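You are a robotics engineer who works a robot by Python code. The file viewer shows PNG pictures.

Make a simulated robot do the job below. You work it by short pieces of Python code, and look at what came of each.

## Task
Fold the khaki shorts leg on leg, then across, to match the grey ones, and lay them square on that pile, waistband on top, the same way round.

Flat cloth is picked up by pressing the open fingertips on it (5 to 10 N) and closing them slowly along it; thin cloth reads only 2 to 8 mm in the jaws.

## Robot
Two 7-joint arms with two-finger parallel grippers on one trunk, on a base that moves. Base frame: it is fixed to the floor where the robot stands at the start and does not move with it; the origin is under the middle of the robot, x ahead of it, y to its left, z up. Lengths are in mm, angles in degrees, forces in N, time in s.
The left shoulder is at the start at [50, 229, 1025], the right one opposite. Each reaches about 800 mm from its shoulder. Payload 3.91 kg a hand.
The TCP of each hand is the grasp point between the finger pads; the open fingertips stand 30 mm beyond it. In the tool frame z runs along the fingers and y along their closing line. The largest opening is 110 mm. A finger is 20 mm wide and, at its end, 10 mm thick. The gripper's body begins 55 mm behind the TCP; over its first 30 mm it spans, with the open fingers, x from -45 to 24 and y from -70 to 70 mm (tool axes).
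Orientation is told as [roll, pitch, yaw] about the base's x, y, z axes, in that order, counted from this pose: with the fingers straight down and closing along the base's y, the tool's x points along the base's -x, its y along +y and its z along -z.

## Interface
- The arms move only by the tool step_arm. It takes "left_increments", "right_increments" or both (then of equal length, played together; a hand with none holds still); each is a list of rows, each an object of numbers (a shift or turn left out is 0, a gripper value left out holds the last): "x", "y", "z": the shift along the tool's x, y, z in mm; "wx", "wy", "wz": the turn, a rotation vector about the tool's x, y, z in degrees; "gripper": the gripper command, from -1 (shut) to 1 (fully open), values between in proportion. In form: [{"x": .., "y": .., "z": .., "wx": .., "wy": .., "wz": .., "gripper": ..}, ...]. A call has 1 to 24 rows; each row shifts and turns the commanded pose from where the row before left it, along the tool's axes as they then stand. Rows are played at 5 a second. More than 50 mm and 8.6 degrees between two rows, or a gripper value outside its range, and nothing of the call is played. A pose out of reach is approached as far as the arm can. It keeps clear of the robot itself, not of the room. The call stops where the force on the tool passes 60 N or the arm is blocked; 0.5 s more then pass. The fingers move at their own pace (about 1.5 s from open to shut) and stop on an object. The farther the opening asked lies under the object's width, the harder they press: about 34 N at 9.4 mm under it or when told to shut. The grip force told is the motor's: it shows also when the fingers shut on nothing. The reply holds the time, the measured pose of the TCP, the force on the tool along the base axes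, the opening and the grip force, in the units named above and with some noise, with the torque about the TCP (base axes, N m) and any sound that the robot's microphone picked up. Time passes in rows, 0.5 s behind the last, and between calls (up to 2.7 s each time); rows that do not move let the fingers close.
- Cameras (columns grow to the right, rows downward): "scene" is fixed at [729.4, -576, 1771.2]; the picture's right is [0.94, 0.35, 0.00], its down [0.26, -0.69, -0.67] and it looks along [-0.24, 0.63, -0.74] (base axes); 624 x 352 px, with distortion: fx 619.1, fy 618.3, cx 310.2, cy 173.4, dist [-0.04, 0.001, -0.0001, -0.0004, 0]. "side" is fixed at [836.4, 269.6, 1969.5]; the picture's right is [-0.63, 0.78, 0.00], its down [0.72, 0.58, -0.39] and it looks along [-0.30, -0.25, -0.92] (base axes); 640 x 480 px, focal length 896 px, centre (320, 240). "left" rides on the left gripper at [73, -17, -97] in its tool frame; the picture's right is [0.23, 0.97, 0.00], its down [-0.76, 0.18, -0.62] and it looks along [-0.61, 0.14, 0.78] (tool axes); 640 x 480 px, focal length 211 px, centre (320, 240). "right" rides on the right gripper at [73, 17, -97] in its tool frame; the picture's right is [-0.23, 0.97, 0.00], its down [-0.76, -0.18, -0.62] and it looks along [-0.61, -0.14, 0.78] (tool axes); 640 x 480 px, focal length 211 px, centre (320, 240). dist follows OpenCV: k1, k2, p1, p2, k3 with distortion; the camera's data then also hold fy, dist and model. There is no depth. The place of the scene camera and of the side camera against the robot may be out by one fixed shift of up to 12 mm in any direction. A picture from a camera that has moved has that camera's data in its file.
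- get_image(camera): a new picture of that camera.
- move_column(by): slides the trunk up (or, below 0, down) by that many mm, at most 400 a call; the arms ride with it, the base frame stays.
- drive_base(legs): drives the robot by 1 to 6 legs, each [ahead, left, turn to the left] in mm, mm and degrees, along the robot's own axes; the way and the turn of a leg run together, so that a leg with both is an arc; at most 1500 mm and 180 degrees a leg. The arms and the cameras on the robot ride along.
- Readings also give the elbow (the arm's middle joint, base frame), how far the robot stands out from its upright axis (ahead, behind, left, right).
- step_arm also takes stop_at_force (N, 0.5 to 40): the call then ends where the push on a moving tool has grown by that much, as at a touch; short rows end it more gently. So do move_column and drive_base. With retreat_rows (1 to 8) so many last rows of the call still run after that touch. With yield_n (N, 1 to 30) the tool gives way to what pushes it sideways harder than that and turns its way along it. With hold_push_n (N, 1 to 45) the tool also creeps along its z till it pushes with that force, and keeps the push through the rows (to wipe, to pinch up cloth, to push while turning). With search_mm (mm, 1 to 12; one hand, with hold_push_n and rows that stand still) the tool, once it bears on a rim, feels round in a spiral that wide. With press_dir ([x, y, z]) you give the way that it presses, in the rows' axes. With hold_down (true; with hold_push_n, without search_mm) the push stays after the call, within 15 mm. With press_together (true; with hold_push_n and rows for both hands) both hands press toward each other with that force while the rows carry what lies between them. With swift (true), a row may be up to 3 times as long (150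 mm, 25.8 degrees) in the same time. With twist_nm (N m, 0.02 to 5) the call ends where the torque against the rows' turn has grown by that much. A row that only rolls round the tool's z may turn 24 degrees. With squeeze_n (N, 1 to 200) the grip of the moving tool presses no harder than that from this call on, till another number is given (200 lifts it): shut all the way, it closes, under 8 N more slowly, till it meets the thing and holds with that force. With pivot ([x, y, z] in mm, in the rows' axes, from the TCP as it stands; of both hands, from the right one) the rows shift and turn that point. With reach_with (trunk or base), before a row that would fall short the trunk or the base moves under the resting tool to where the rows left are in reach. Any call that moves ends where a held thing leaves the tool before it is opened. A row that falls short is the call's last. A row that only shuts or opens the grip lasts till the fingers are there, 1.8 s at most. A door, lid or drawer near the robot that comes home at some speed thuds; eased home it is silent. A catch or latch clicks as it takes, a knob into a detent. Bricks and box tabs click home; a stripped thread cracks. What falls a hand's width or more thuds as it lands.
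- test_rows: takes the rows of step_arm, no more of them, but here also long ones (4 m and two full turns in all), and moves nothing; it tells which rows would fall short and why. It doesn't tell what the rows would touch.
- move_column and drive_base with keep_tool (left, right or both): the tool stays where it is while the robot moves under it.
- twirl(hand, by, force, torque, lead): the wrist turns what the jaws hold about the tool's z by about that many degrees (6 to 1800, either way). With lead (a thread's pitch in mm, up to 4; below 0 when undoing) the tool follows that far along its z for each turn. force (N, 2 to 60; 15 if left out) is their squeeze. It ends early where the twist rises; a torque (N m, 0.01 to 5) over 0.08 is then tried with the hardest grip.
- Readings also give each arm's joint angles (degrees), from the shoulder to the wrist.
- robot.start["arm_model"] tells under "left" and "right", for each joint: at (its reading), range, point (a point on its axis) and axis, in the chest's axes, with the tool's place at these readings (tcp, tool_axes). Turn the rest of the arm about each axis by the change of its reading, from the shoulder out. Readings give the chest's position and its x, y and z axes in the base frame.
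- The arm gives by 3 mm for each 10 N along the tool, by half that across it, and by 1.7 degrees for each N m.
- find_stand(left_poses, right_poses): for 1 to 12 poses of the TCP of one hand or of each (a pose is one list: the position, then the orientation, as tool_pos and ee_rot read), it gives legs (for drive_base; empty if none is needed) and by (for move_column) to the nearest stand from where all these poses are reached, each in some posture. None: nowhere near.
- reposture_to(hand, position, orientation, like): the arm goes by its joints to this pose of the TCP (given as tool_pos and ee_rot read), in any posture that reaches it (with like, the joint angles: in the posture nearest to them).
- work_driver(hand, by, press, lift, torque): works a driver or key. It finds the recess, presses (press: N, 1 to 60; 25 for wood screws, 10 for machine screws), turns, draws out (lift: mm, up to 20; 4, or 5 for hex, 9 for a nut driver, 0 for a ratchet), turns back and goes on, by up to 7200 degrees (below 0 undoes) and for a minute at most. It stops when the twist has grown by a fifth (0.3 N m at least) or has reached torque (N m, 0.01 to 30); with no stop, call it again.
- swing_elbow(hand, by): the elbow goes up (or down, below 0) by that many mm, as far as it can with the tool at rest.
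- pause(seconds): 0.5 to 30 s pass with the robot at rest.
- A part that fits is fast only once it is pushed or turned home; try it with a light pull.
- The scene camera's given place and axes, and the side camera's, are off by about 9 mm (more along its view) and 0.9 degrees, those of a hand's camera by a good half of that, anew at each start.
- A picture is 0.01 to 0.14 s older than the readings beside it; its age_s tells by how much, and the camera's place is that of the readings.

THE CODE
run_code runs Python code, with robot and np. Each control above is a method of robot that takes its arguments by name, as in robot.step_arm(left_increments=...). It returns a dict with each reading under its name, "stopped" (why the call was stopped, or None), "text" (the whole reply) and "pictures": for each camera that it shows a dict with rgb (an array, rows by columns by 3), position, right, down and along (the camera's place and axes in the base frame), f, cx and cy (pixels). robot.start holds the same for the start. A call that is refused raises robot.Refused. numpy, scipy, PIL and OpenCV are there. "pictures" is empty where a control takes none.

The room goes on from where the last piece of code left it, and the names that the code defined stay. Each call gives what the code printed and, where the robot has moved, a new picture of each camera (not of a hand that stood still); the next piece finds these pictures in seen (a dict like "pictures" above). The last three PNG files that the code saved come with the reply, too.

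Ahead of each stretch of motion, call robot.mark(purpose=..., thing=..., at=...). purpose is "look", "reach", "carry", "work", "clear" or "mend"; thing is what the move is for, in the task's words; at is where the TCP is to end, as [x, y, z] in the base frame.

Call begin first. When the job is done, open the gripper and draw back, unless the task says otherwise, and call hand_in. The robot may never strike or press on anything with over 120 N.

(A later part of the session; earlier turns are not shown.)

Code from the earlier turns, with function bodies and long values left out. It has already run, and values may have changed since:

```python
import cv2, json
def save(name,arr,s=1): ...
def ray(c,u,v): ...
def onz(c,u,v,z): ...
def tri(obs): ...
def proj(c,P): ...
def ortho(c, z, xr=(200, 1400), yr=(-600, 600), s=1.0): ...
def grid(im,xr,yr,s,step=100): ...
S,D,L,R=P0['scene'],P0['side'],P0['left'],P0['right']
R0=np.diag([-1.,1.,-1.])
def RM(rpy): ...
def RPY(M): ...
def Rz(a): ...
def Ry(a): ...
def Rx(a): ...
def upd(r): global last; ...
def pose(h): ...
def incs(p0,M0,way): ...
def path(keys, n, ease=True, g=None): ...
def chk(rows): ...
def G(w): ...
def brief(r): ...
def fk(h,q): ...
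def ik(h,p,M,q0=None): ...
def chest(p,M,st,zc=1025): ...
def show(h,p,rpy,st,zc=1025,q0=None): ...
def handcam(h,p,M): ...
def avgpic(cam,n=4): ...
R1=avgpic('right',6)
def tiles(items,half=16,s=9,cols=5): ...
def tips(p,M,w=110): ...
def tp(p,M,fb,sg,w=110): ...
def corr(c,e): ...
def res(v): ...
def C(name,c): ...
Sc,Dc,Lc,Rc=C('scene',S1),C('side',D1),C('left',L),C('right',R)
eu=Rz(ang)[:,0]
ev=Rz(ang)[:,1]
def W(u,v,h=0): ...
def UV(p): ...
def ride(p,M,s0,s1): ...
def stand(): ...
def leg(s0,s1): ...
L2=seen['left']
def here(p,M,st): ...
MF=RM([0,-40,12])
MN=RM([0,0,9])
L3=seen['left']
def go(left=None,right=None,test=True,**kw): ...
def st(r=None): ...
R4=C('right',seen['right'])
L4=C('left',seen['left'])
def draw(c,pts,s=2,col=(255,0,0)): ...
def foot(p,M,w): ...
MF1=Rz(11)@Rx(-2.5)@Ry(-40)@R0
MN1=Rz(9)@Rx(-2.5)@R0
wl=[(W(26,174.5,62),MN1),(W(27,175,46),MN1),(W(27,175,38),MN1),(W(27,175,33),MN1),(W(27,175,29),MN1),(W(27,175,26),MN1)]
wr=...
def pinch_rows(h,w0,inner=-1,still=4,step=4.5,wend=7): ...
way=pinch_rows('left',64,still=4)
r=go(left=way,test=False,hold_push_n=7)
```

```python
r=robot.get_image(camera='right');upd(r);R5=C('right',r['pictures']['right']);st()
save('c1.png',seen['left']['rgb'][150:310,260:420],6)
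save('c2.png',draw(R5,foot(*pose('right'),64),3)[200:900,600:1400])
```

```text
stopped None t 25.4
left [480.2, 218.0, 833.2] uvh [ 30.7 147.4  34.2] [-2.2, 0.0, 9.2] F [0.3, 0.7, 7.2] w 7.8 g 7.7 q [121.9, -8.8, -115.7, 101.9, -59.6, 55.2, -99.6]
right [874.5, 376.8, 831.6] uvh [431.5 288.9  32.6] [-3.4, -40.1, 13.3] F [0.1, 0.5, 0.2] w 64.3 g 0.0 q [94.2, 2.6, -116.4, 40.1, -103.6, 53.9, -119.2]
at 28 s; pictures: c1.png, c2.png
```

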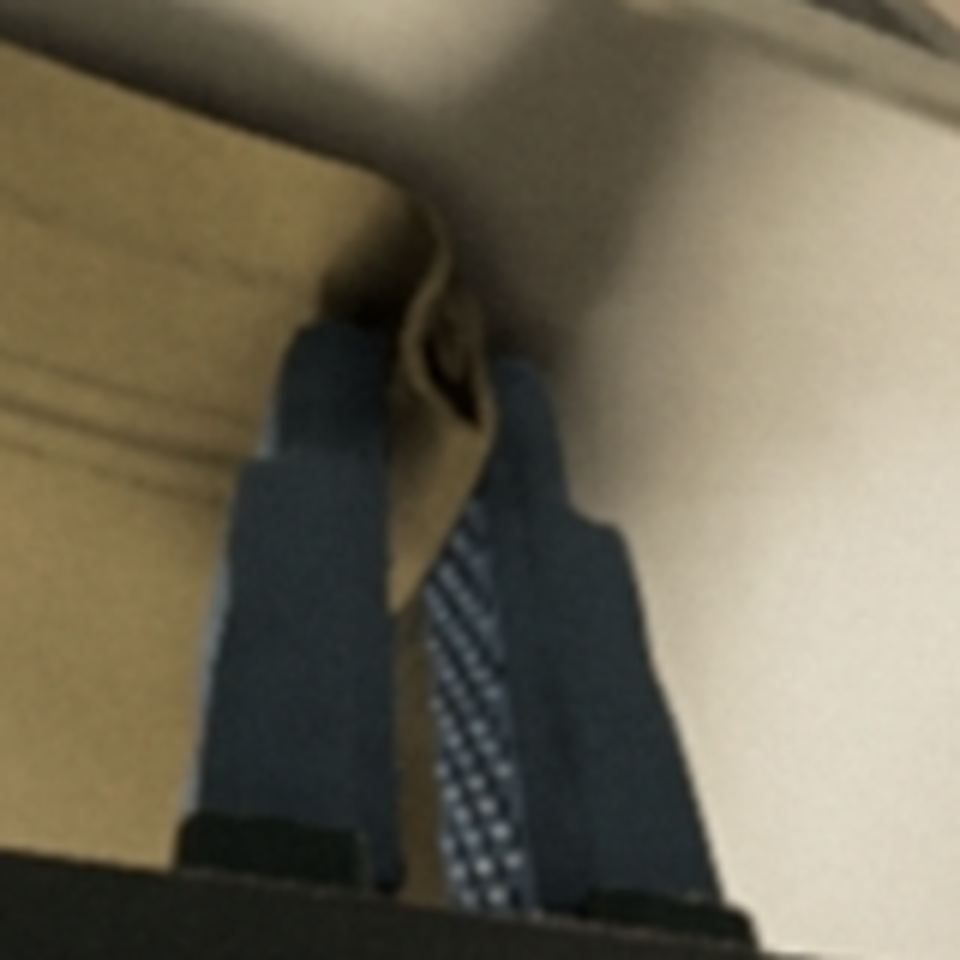

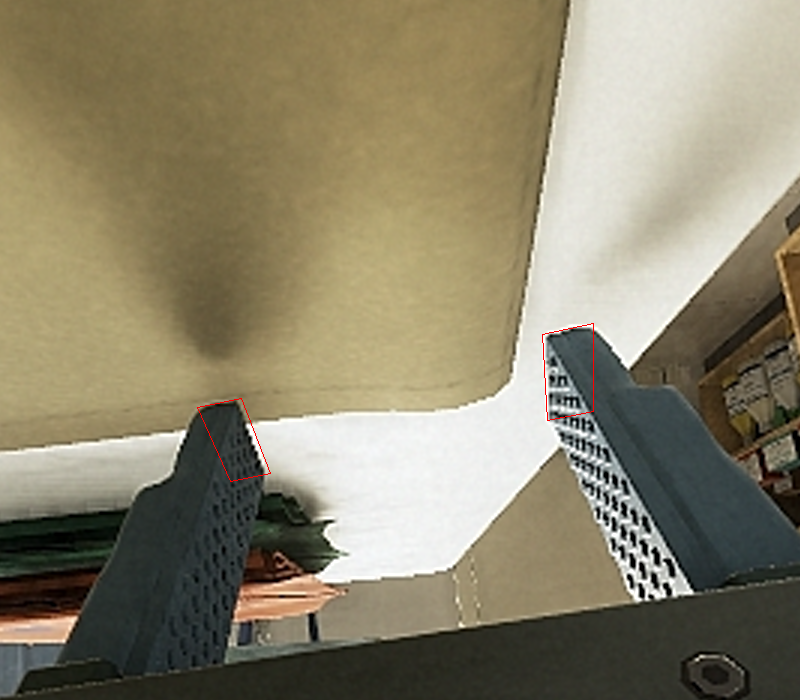

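```python
print(UV(onz(R5,370,196.7,800)),UV(onz(R5,370,196.7,796)),[UV(f[0]) for f in foot(*pose('right'),64)])
p,M=pose('right')
way=pinch_rows('right',64,still=6)
sh=-4*eu+1*ev
way=[(w[0]+sh,w[1],w[2]) for w in way]
robot.mark(purpose='work',thing='pinch the hem corner of the khaki shorts',at=way[-1][0].tolist())
r=go(right=way,test=False,hold_push_n=7,press_dir=(M.T@np.array([0,0,-1.])).tolist());st()
save('c1.png',r['pictures']['right']['rgb'][100:300,230:430],5) if 'right' in r['pictures'] else None
```

```text
[469.4 321.3   1. ] [479.4 323.9  -3. ] [array([448.1, 257.7,   4.7]), array([438.5, 320.9,   1.8])]
stopped None t 32.8
left [480.1, 218.0, 833.4] uvh [ 30.6 147.4  34.4] [-2.1, 0.0, 9.2] F [1.0, 0.6, 5.1] w 7.8 g 7.6 q [121.9, -8.8, -115.7, 101.9, -59.7, 55.2, -99.6]
right [875.9, 350.8, 827.1] uvh [431.8 262.8  28.1] [-3.3, -40.3, 13.3] F [-1.0, 1.8, 6.8] w 9.9 g 33.3 q [95.7, 8.3, -117.8, 48.6, -106.1, 52.7, -115.2]
at 33 s; pictures: scene, right, side
```

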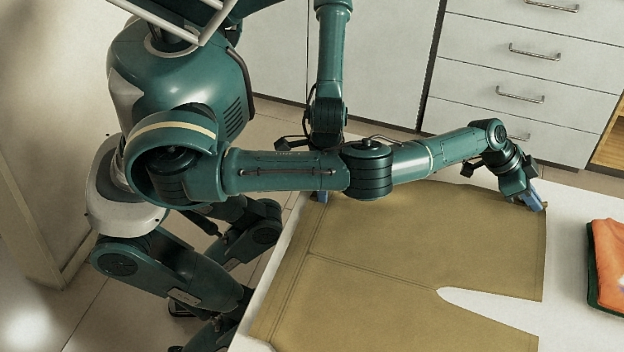

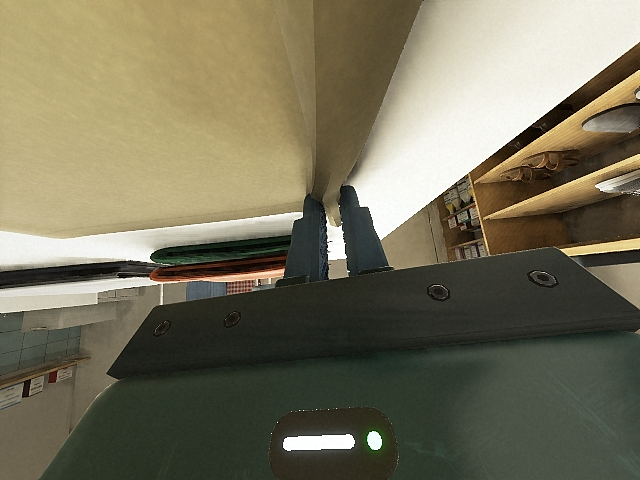

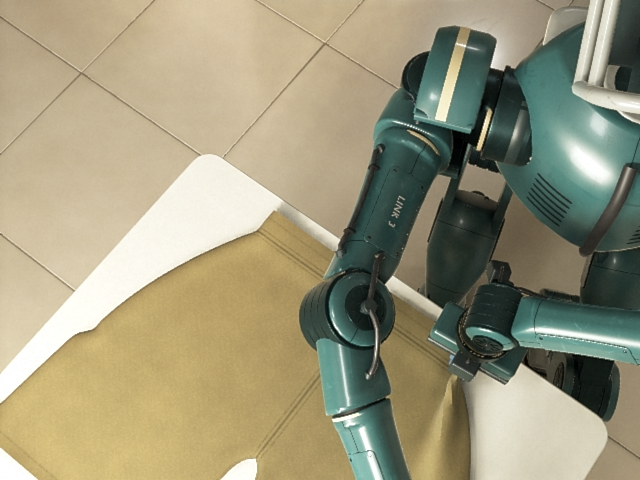

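```python
pl_,Ml_=pose('left');pr_,Mr_=pose('right')
MN2=Rz(11)@R0;MF2=Rz(12)@Rx(0)@Ry(-40)@R0
wl=path([(pl_,Ml_),(W(30,137,68),MN2),(W(30,113,104),MN2)],9,g=-1)
wr=path([(pr_,Mr_),(W(431,242,105),MF2),(W(430,198,178),MF2)],9,g=-1)
robot.mark(purpose='work',thing='fold the khaki shorts leg on leg',at=wr[-1][0].tolist())
r=go(wl,wr);st()
```

```text
stopped None t 35.2
left [481.4, 183.0, 901.2] uvh [ 30.3 112.4 102.2] [-0.5, 0.3, 10.6] F [0.8, 0.2, -0.5] w 6.8 g 3.7 q [126.4, -11.5, -106.7, 94.6, -52.7, 66.6, -99.5]
right [877.5, 285.7, 972.1] uvh [430.5 197.7 173.1] [-0.1, -39.7, 11.9] F [-0.4, 0.4, -0.1] w 8.8 g 30.8 q [111.0, 22.5, -111.8, 62.4, -98.6, 62.2, -124.5]
at 35 s; pictures: scene, right, left, side
```

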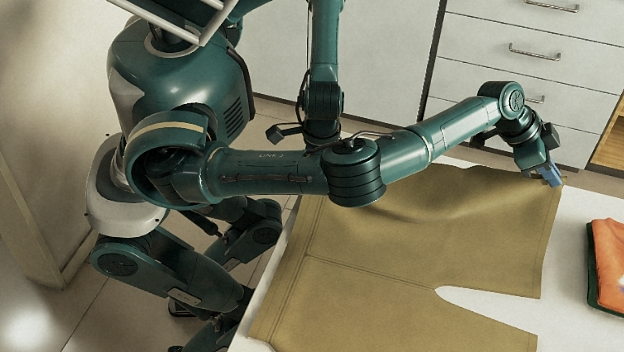

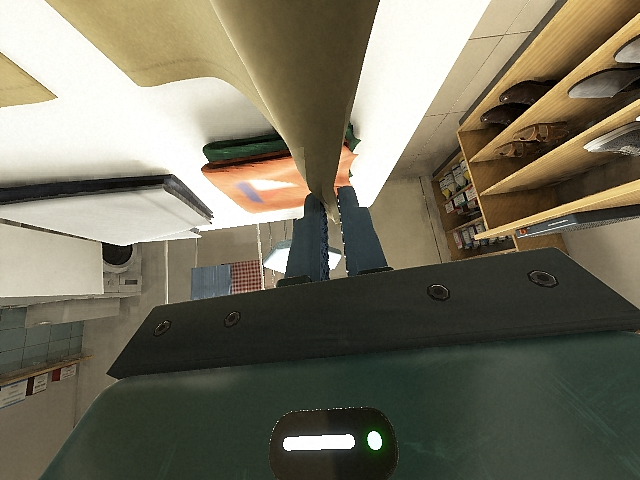

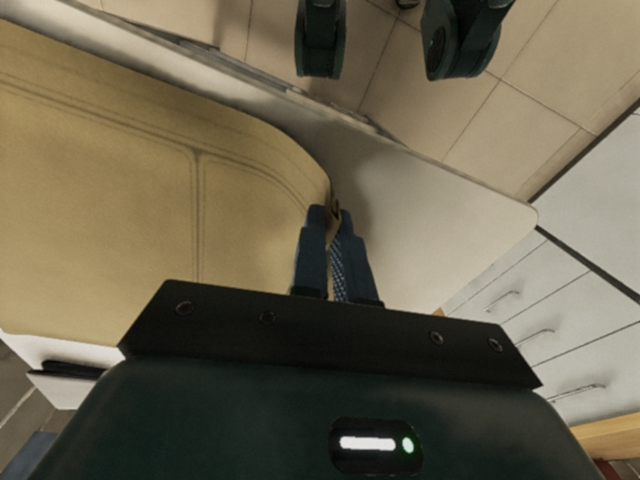

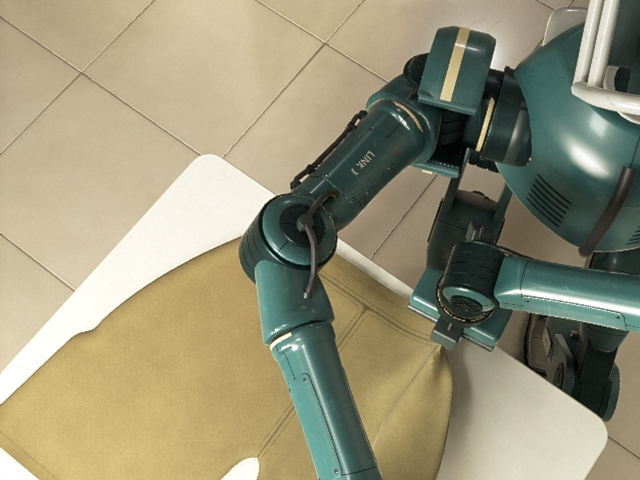

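```python
R6=C('right',seen['right']);L6=C('left',seen['left']);S6=C('scene',seen['scene']);D6=C('side',seen['side'])
save('c1.png',seen['left']['rgb'][150:310,260:420],6)
xr=(400,1100);yr=(-300,450);s=1.0
ims=[grid(ortho(c,802,xr,yr,s),xr,yr,s) for c in (S6,D6)]
save('o1.png',np.hstack(ims))
print(r['text'])
```

```text
clock: 35.2
left_tool_pos: [481.4, 183.0, 901.2]
left_ee_rot: [-0.5, 0.3, 10.6]
left_force: [0.8, 0.2, -0.5]
left_wrist_torque: [-0.01, -0.01, -0.01]
left_grip_width: 6.8
left_grasp_force: 3.7
left_joint angles: [126.4, -11.5, -106.7, 94.6, -52.7, 66.6, -99.5]
left_elbow: [370.9, 442.9, 1197.0]
right_tool_pos: [877.5, 285.7, 972.1]
right_ee_rot: [-0.1, -39.7, 11.9]
right_force: [-0.4, 0.4, -0.1]
right_wrist_torque: [-0.06, 0.03, -0.06]
right_grip_width: 8.8
right_grasp_force: 30.8
right_joint angles: [111.0, 22.5, -111.8, 62.4, -98.6, 62.2, -124.5]
right_elbow: [586.1, 14.0, 1122.1]
left joints allow a turn about the tool's z of: [80.0, -110.0]
right joints allow a turn about the tool's z of: [300.0, -40.0]
trunk travel left (down, up): [-244.0, 259.0]
robot x, y, heading: [157.4, 191.9, 23.1]
stands out: [730.0, 300.0, 300.0, 400.0]
chest position: [157.2, 191.7, 1023.7]
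chest axes: [[0.9214, 0.3887, -0.0002], [-0.3887, 0.9214, 0.0001], [0.0002, 0.0, 1.0]]
stops so far: 1
at 35 s; pictures: c1.png, o1.png
```

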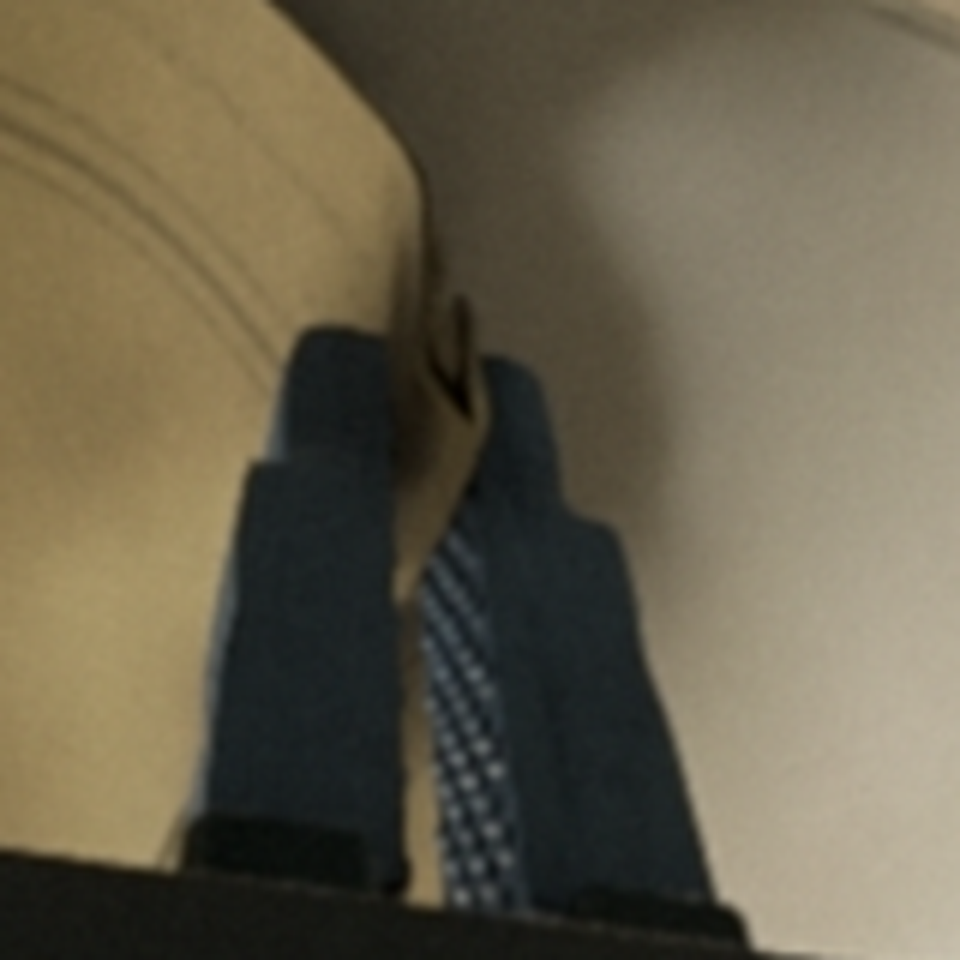

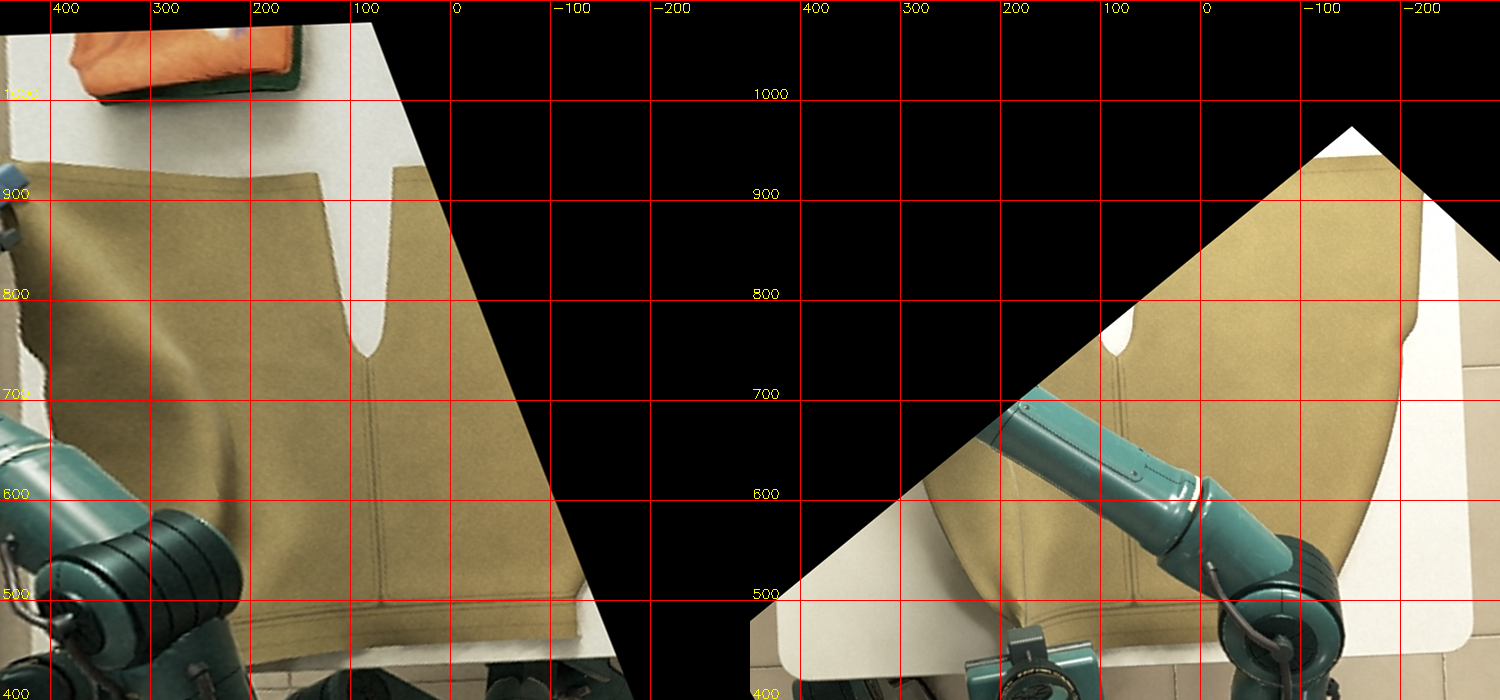

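```python
def ride_stand(pa,pb,qa,qb,s0):
    th=np.degrees(np.arctan2(*(qb-qa)[1::-1])-np.arctan2(*(pb-pa)[1::-1]))
    c=qa+Rz(th)@(np.array([s0[0],s0[1],0])-pa)
    return (c[0],c[1],s0[2]+th)
pl_,Ml_=pose('left');pr_,Mr_=pose('right')
B=ride_stand(pl_,pr_,W(30,-119,102),W(431,-183,173),stand());print(B,UV(ride(pr_,Mr_,stand(),B)[0]))
lg=leg(stand(),B);print(lg)
for rollv in(0,10,15,20): show('left',W(28,-141,48).round().tolist(),RPY(Rz(-5)@Rx(rollv)@R0).round().tolist(),B)
for rollv in(0,30,50): show('right',W(432,-262,48).round().tolist(),RPY(Rz(-7)@Rx(rollv)@Ry(-40)@R0).round().tolist(),B)
robot.mark(purpose='work',thing='fold the khaki shorts leg on leg',at=W(431,-183,173).tolist())
r=upd(robot.drive_base(legs=[lg]));st();print(stand())
```

```text
(np.float64(191.83809399274077), np.float64(76.66749697789287), np.float64(1.7693962849106732)) [ 434.1 -183.5  173.1]
[9.34617244444186, -120.45412638462628, -21.10344408469942]
left [490.0, -70.0, 847.0] [0.0, 0.0, -5.0] (np.float64(191.83809399274077), np.float64(76.66749697789287), np.float64(1.7693962849106732)) chest [ 293. -156. -178.] q [ 122.  -18. -112.   91.  -56.   62.  -92.] err 0.0 elbow [299. 114. 145.] reach 456.0
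left [490.0, -70.0, 847.0] [10.0, 0.0, -5.0] (np.float64(191.83809399274077), np.float64(76.66749697789287), np.float64(1.7693962849106732)) chest [ 293. -156. -178.] q [ 114.  -22. -106.   84.  -64.   79.  -89.] err 0.0 elbow [309.  95. 107.] reach 481.0
left [490.0, -70.0, 847.0] [15.0, 0.0, -5.0] (np.float64(191.83809399274077), np.float64(76.66749697789287), np.float64(1.7693962849106732)) chest [ 293. -156. -178.] q [ 92. -22. -90.  80. -87. 104. -85.] err 0.8 elbow [330.  94.   8.] reach 494.0
left [490.0, -70.0, 847.0] [20.0, 0.0, -5.0] (np.float64(191.83809399274077), np.float64(76.66749697789287), np.float64(1.7693962849106732)) chest [ 293. -156. -178.] q [ 91. -22. -90.  80. -88. 107. -85.] err 11.8 elbow [330.  94.   4.] reach 494.0
right [899.0, -174.0, 847.0] [0.0, -40.0, -7.0] (np.float64(191.83809399274077), np.float64(76.66749697789287), np.float64(1.7693962849106732)) chest [ 699. -272. -178.] q [ 103.   32. -121.   67. -104.   45. -123.] err 0.0 elbow [ 318. -379.   49.] reach 530.0
right [899.0, -174.0, 847.0] [37.0, -34.0, -30.0] (np.float64(191.83809399274077), np.float64(76.66749697789287), np.float64(1.7693962849106732)) chest [ 699. -272. -178.] q [  95.   43. -109.   68.  -84.   28. -134.] err 0.0 elbow [ 291. -425.   13.] reach 528.0
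right [899.0, -174.0, 847.0] [57.0, -24.0, -40.0] (np.float64(191.83809399274077), np.float64(76.66749697789287), np.float64(1.7693962849106732)) chest [ 699. -272. -178.] q [  81.   47.  -90.   65.  -62.   25. -154.] err 0.0 elbow [ 275. -440.  -36.] reach 535.0
stopped stopped in leg 1: the robot was blocked (the scanner: something stands in the base's way); the commanded pose is now the measured one t 38.0
left [489.0, 145.2, 900.8] uvh [ 36.3  74.3 101.8] [-0.5, 0.3, 7.1] F [0.3, 0.0, -0.4] w 6.8 g 4.2 q [126.4, -11.4, -106.8, 94.7, -52.8, 66.5, -99.5]
right [890.6, 222.0, 972.2] uvh [440.8 133.5 173.2] [-0.1, -39.8, 8.3] F [-0.5, 0.6, -0.1] w 8.8 g 30.5 q [111.1, 22.4, -111.8, 62.4, -98.6, 62.2, -124.4]
(166.1, 173.2, 19.27571463560474)
at 38 s; pictures: scene, right, left, side
```

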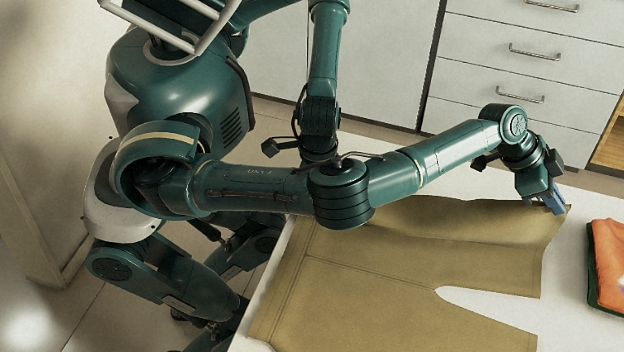

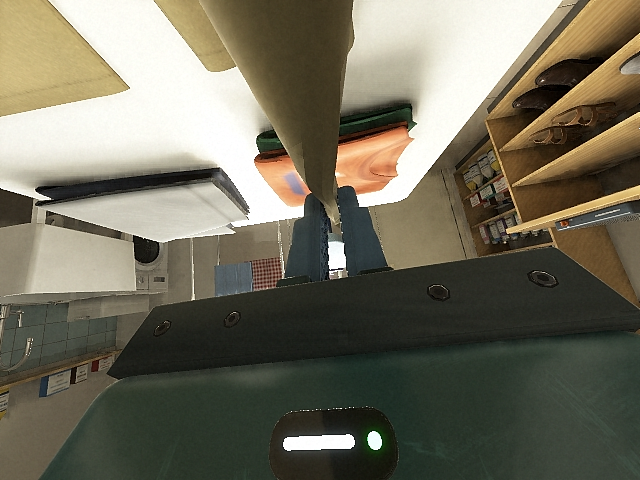

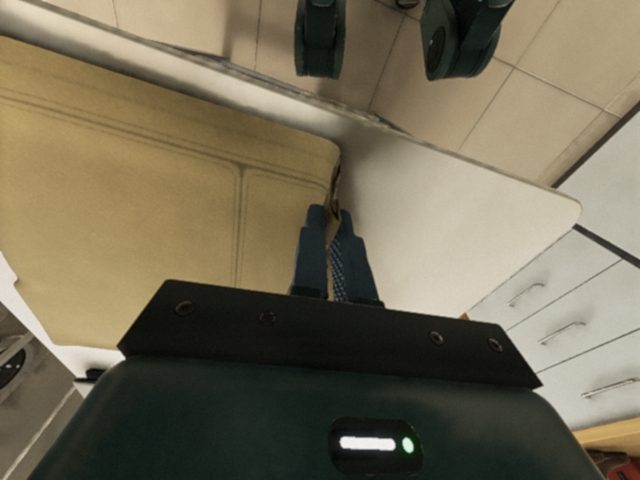

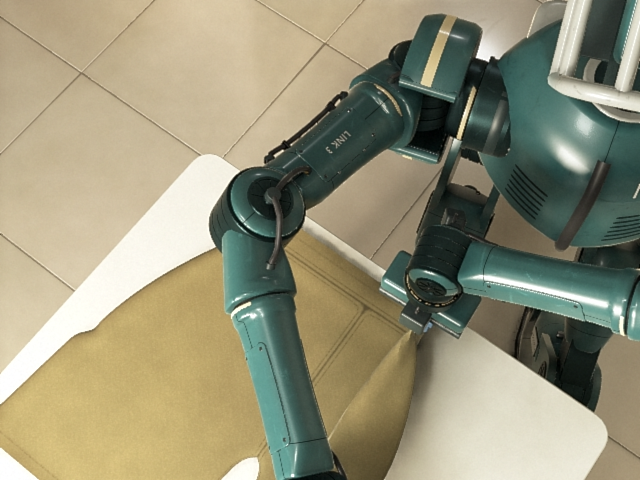

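```python
pl_,Ml_=pose('left');pr_,Mr_=pose('right')
B=(164,22,12.5)
print(UV(ride(pl_,Ml_,stand(),B)[0]),UV(ride(pr_,Mr_,stand(),B)[0]))
lg=leg(stand(),B);print(lg)
robot.mark(purpose='work',thing='fold the khaki shorts leg on leg',at=ride(pr_,Mr_,stand(),B)[0].tolist())
r=upd(robot.drive_base(legs=[lg]));st();print(stand())
```

```text
[  20.4 -114.3  101.8] [ 429.1 -103.2  173.2]
[-43.43690050101373, -144.93361485170465, -6.775714635604739]
stopped None t 40.1
left [481.7, -44.1, 900.7] uvh [  20.7 -114.5  101.7] [-0.4, 0.3, 0.2] F [0.4, 0.2, -0.5] w 6.8 g 3.9 q [126.4, -11.4, -106.8, 94.7, -52.8, 66.5, -99.5]
right [889.7, -15.5, 972.0] uvh [ 429.6 -103.7  173. ] [-0.1, -39.8, 1.4] F [-0.2, 0.7, -0.2] w 8.8 g 31.1 q [111.1, 22.4, -111.8, 62.4, -98.6, 62.2, -124.4]
(164.5, 22.8, 12.397682093666429)
at 40 s; pictures: scene, right, left, side
```

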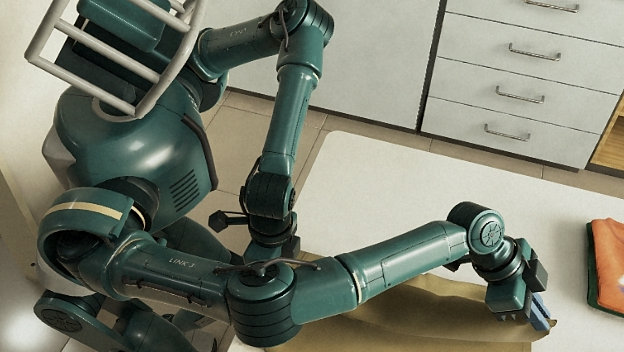

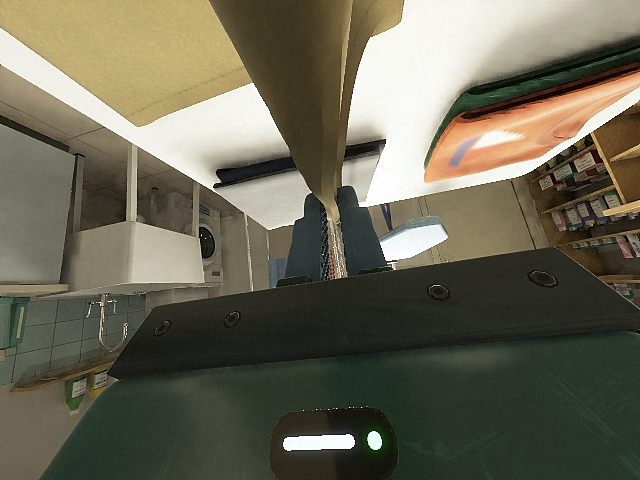

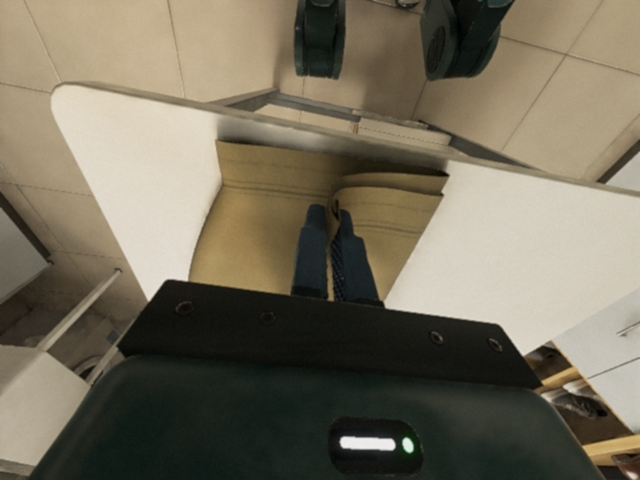

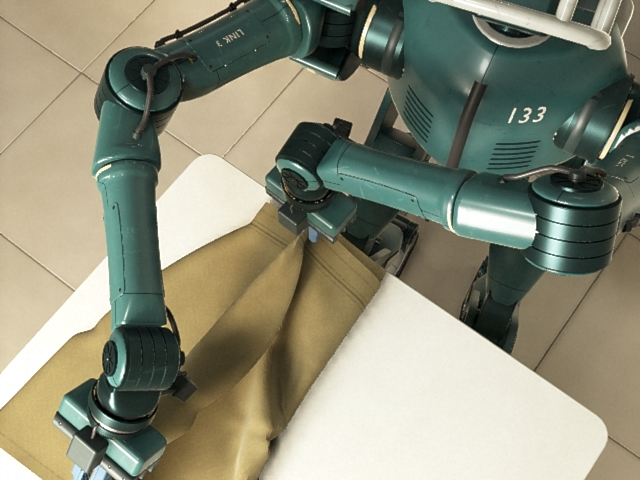

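```python
R7=C('right',seen['right']);L7=C('left',seen['left']);D7=C('side',seen['side'])
for z in(802,806): print(z,'HRo',UV(onz(R7,138,126,z)),'WR',UV(onz(L7,216.5,140,z)),'WR2',UV(onz(L7,222,183,z)))
print('HRo',UV(tri([(R7,138,126),(C('right',R1),295.3,113.3),(Lc,82,280)])[0]))
save('c1.png',seen['side']['rgb'][180:480,0:400],3)
save('c2.png',seen['left']['rgb'][110:310,180:480],4)
```

```text
802 HRo [ 480.2 -304.3    3. ] WR [   2.9 -211.6    3. ] WR2 [  41.5 -210.6    3. ]
806 HRo [ 477.  -300.1    7. ] WR [   1.7 -209.9    7. ] WR2 [  39.5 -209.     7. ]
HRo [ 484.1 -312.5    2.3]
at 40 s; pictures: c1.png, c2.png
```

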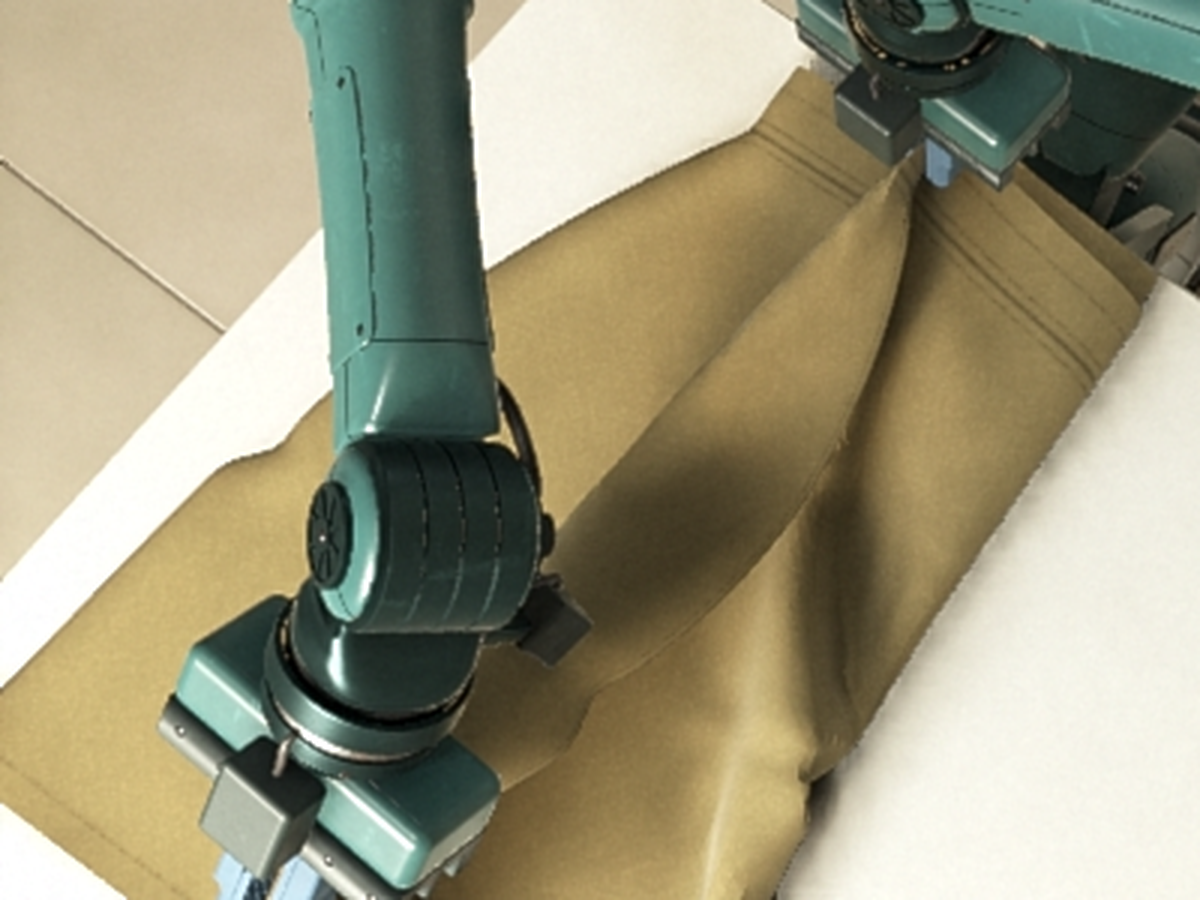

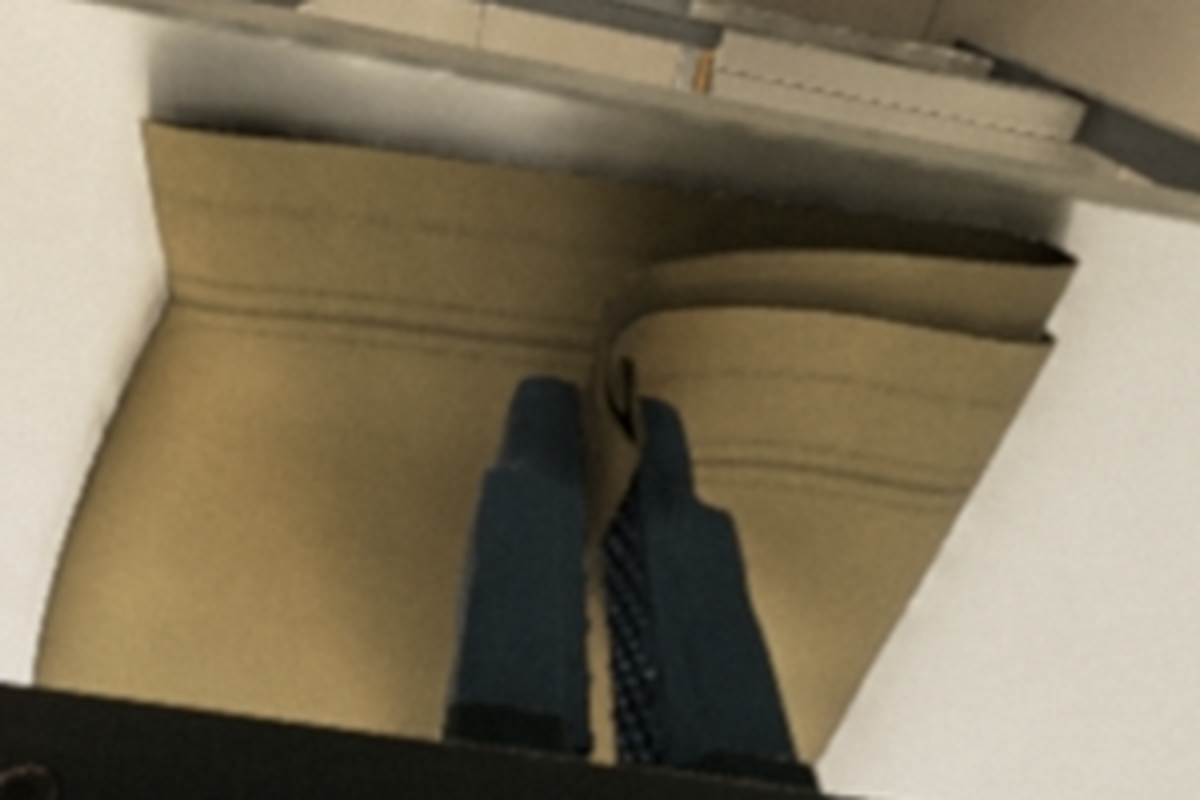

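```python
pl_,Ml_=pose('left');pr_,Mr_=pose('right')
MN3=Rz(-2)@Rx(2)@R0
def tcp_from(pt,M,off): return np.array(pt)-M@np.array(off,float)
MF3=Rz(-6)@Rx(22)@Ry(-38)@R0
MF2b=Rz(-3)@Rx(12)@Ry(-39)@R0
tr=tcp_from(W(447,-252,10),MF3,[10,0,30]);print(UV(tr))
wl=path([(pl_,Ml_),(W(27,-135,85),MN3),(W(30,-149,47),MN3)],12)
wr=path([(pr_,Mr_),(W(433,-205,130),MF2b),(tr,MF3)],12)
robot.mark(purpose='work',thing='fold the khaki shorts leg on leg',at=tr.tolist())
r=go(wl,wr);st()
```

```text
[ 434.9 -261.5   37.6]
stopped None t 43.7
left [492.7, -78.1, 845.9] uvh [  30.2 -149.    46.9] [2.0, 0.0, -2.2] F [0.1, -0.1, -0.1] w 6.8 g 4.0 q [118.0, -20.6, -109.5, 85.9, -59.2, 67.3, -99.6]
right [901.7, -172.7, 837.2] uvh [ 434.7 -261.3   38.2] [27.2, -34.9, -22.6] F [-0.2, 0.2, 1.9] w 3.1 g 10.4 q [95.7, 48.8, -109.2, 71.1, -97.5, 35.9, -123.5]
at 44 s; pictures: scene, right, left, side
```

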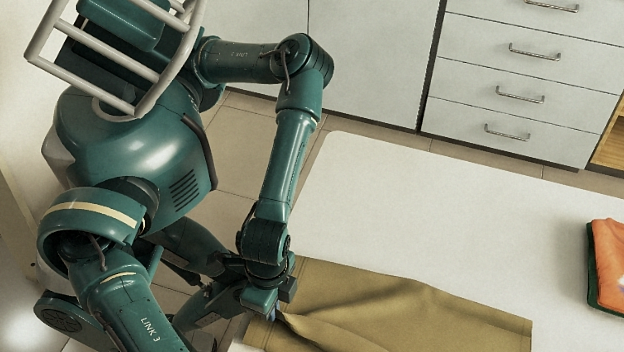

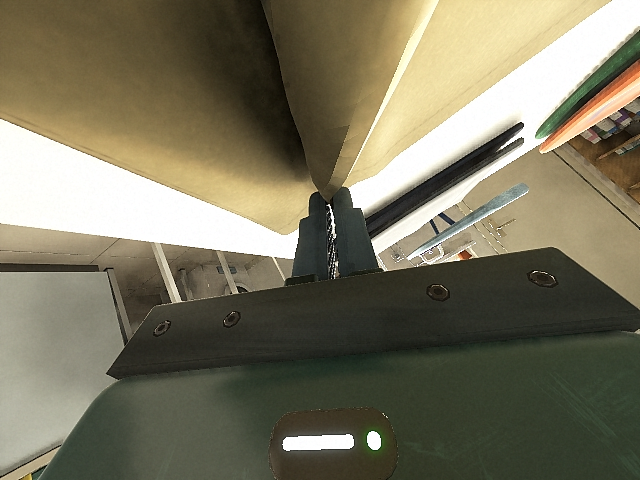

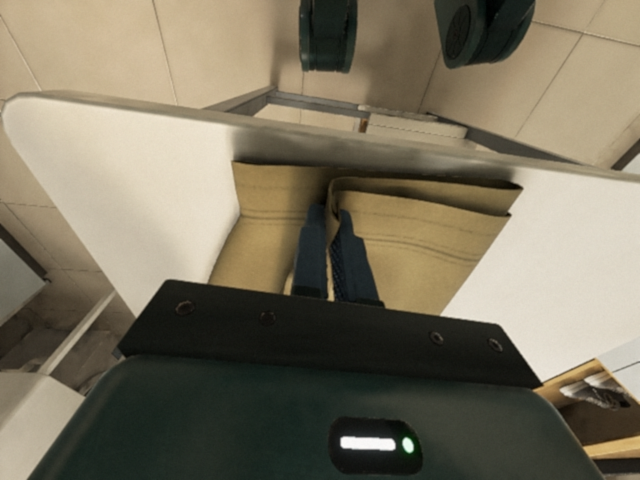

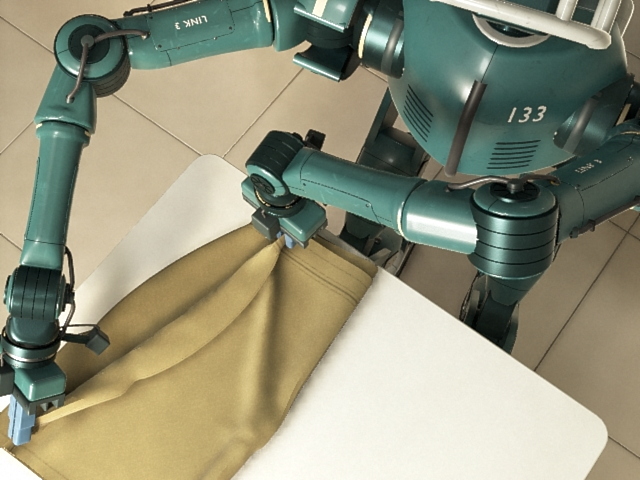

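```python
pl_,Ml_=pose('left');pr_,Mr_=pose('right')
up=np.array([0,0,1.])
wl=[(pl_+up*k*1.5,Ml_,G(w)) for k,w in zip(range(1,6),(20,34,48,56,56))]
wr=[(pr_+up*k*2.6-ev*k*1.0,Mr_,G(w)) for k,w in zip(range(1,6),(20,34,48,56,56))]
robot.mark(purpose='clear',thing='khaki shorts',at=wr[-1][0].tolist())
r=go(wl,wr);st()
```

```text
stopped None t 45.0
left [492.0, -78.6, 853.1] uvh [  29.5 -149.4   54.1] [1.9, 0.0, -2.2] F [-0.2, -0.1, -0.3] w 55.8 g 0.0 q [118.6, -20.3, -108.7, 85.8, -58.8, 68.0, -99.8]
right [901.5, -177.9, 849.6] uvh [ 434.3 -266.5   50.6] [27.2, -34.8, -22.6] F [0.2, 0.8, 0.4] w 56.1 g 0.0 q [96.8, 49.6, -108.5, 71.3, -96.3, 37.4, -125.2]
at 45 s; pictures: scene, right, left, side
```

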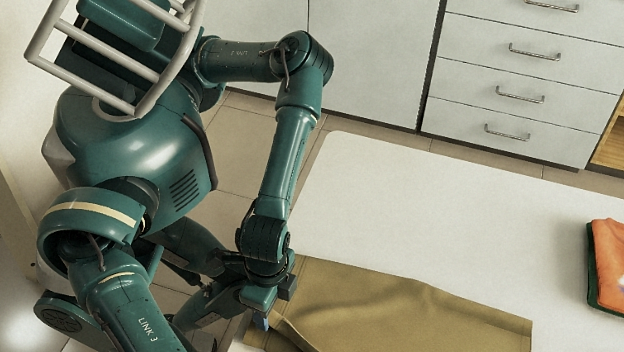

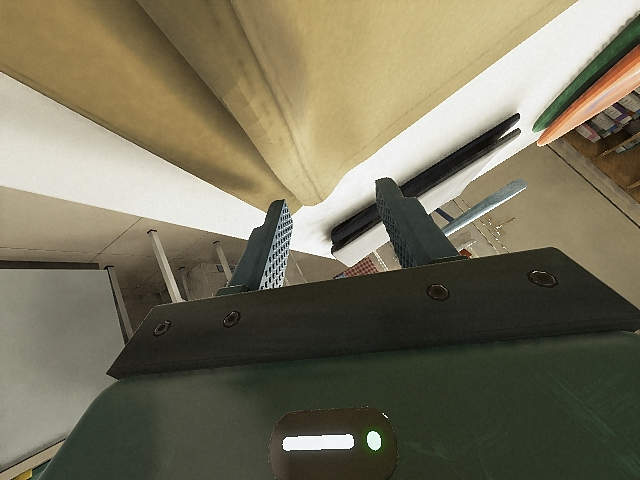

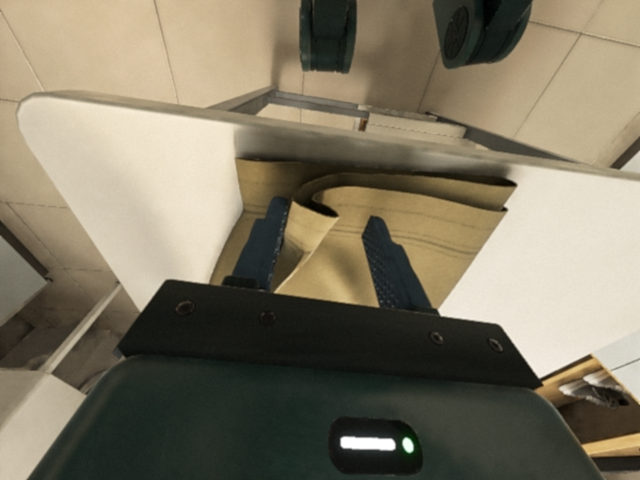

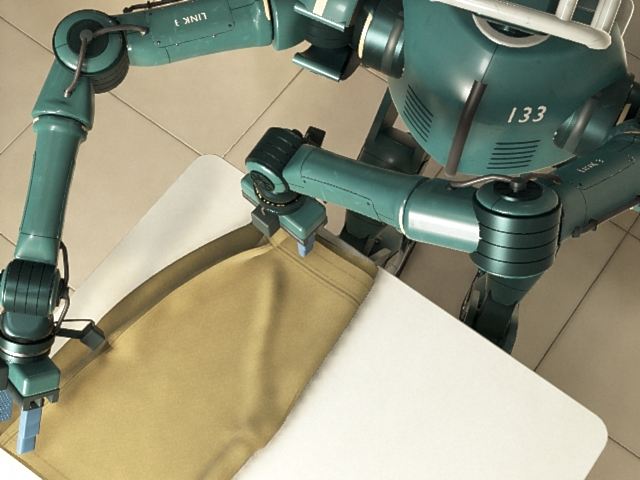

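```python
L8=C('left',robot.get_image(camera='left')['pictures']['left']);D8=C('side',robot.get_image(camera='side')['pictures']['side']);S8=C('scene',robot.get_image(camera='scene')['pictures']['scene'])
save('c1.png',L8['rgb'][130:310,200:530],4)
save('c2.png',D8['rgb'][180:480,0:400],3)
save('c3.png',S8['rgb'][230:352,220:550],4)
```

```text
at 45 s; pictures: c1.png, c2.png, c3.png
```

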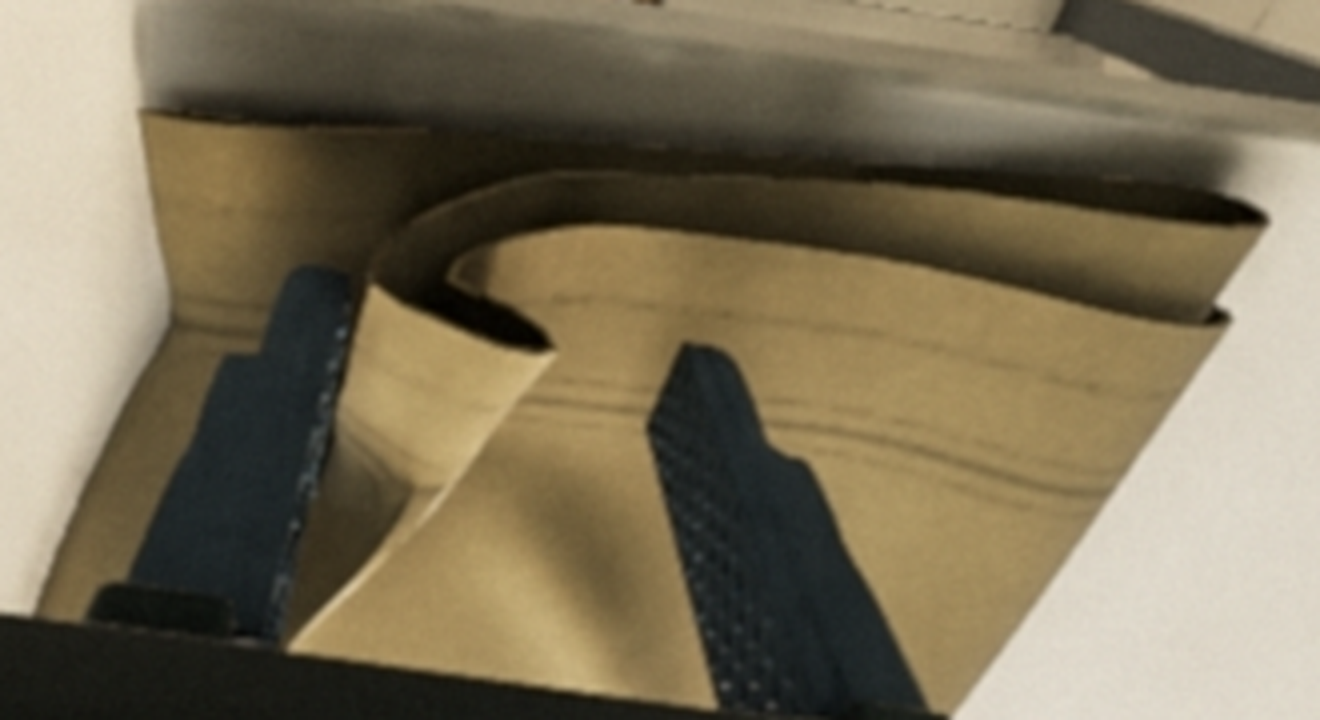

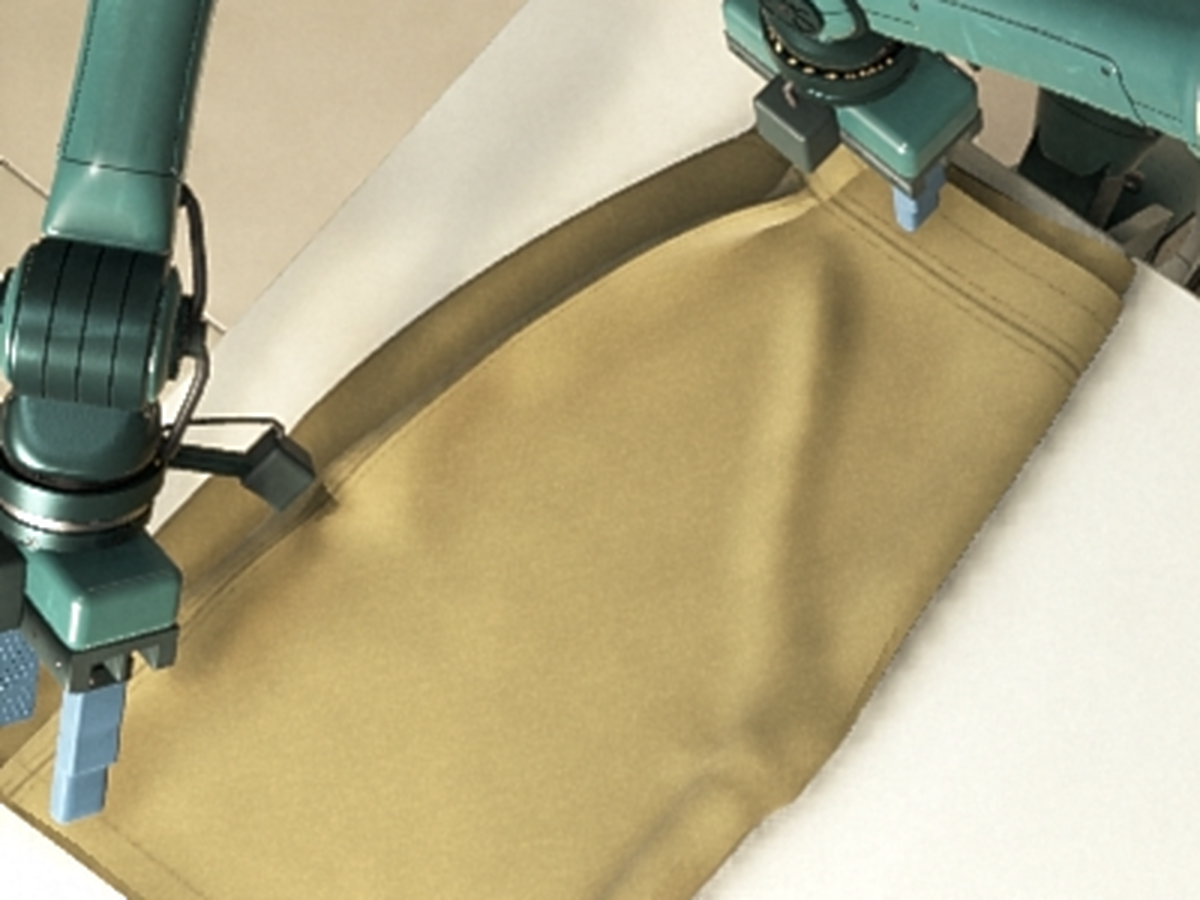

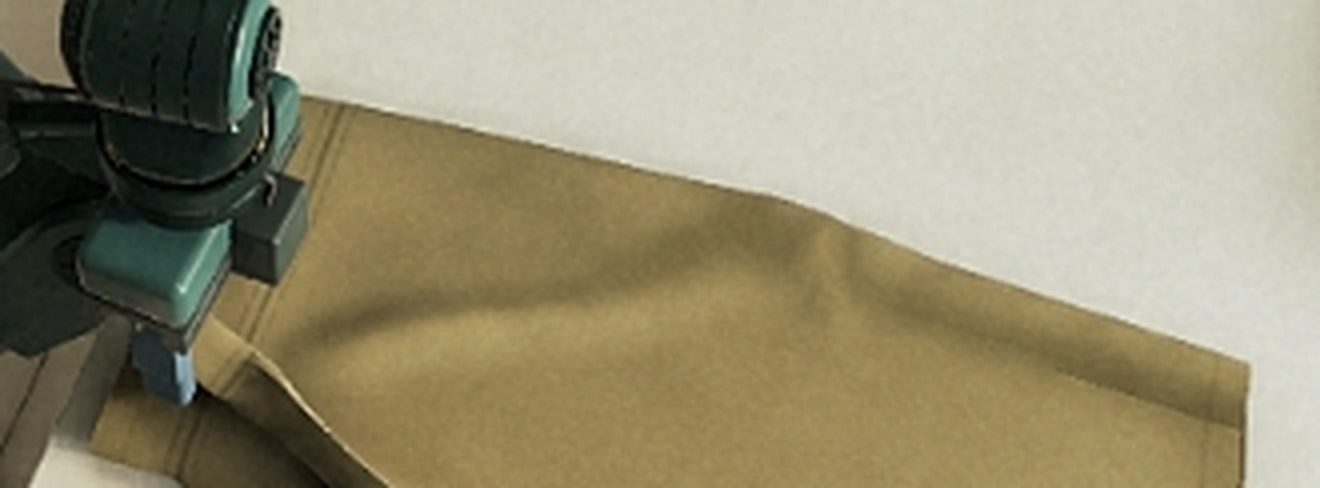

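```python
pl_,Ml_=pose('left');pr_,Mr_=pose('right')
print(UV(pl_+Ml_@[0,28,30]))
def lk(v,h,roll,u=29): 
    M=Rz(-2)@Rx(roll)@R0
    return (tcp_from(W(u,v,h),M,[0,28,30]),M)
kl=[(pl_,Ml_),lk(-160,24,-8),lk(-196,22,-17),lk(-225,50,-22),lk(-215,130,-15,u=10)]
wl=path(kl,14)
MF4=Rz(15)@Ry(-25)@R0
kr=[(pr_,Mr_),(W(434,-290,75),Mr_),(W(420,-280,140),Rz(4)@Rx(10)@Ry(-32)@R0),(W(400,-230,200),MF4)]
wr=path(kr,14,g=1)
robot.mark(purpose='clear',thing='khaki shorts',at=wr[-1][0].tolist())
r=go(wl,wr);st()
```

```text
[  31.9 -120.5   25. ]
stopped None t 48.8
left [474.9, -164.9, 965.6] uvh [   8.7 -234.9  166.6] [-14.9, 0.0, -1.7] F [0.0, 0.0, 0.1] w 55.8 g 0.1 q [121.7, -21.3, -92.1, 77.0, -55.7, 69.1, -98.6]
right [865.6, -142.3, 998.4] uvh [ 400.  -229.4  199.4] [-0.4, -24.9, 15.3] F [0.1, 0.6, 0.2] w 109.5 g 0.1 q [113.5, 37.9, -105.4, 60.6, -82.0, 75.0, -161.0]
at 49 s; pictures: scene, right, left, side
```

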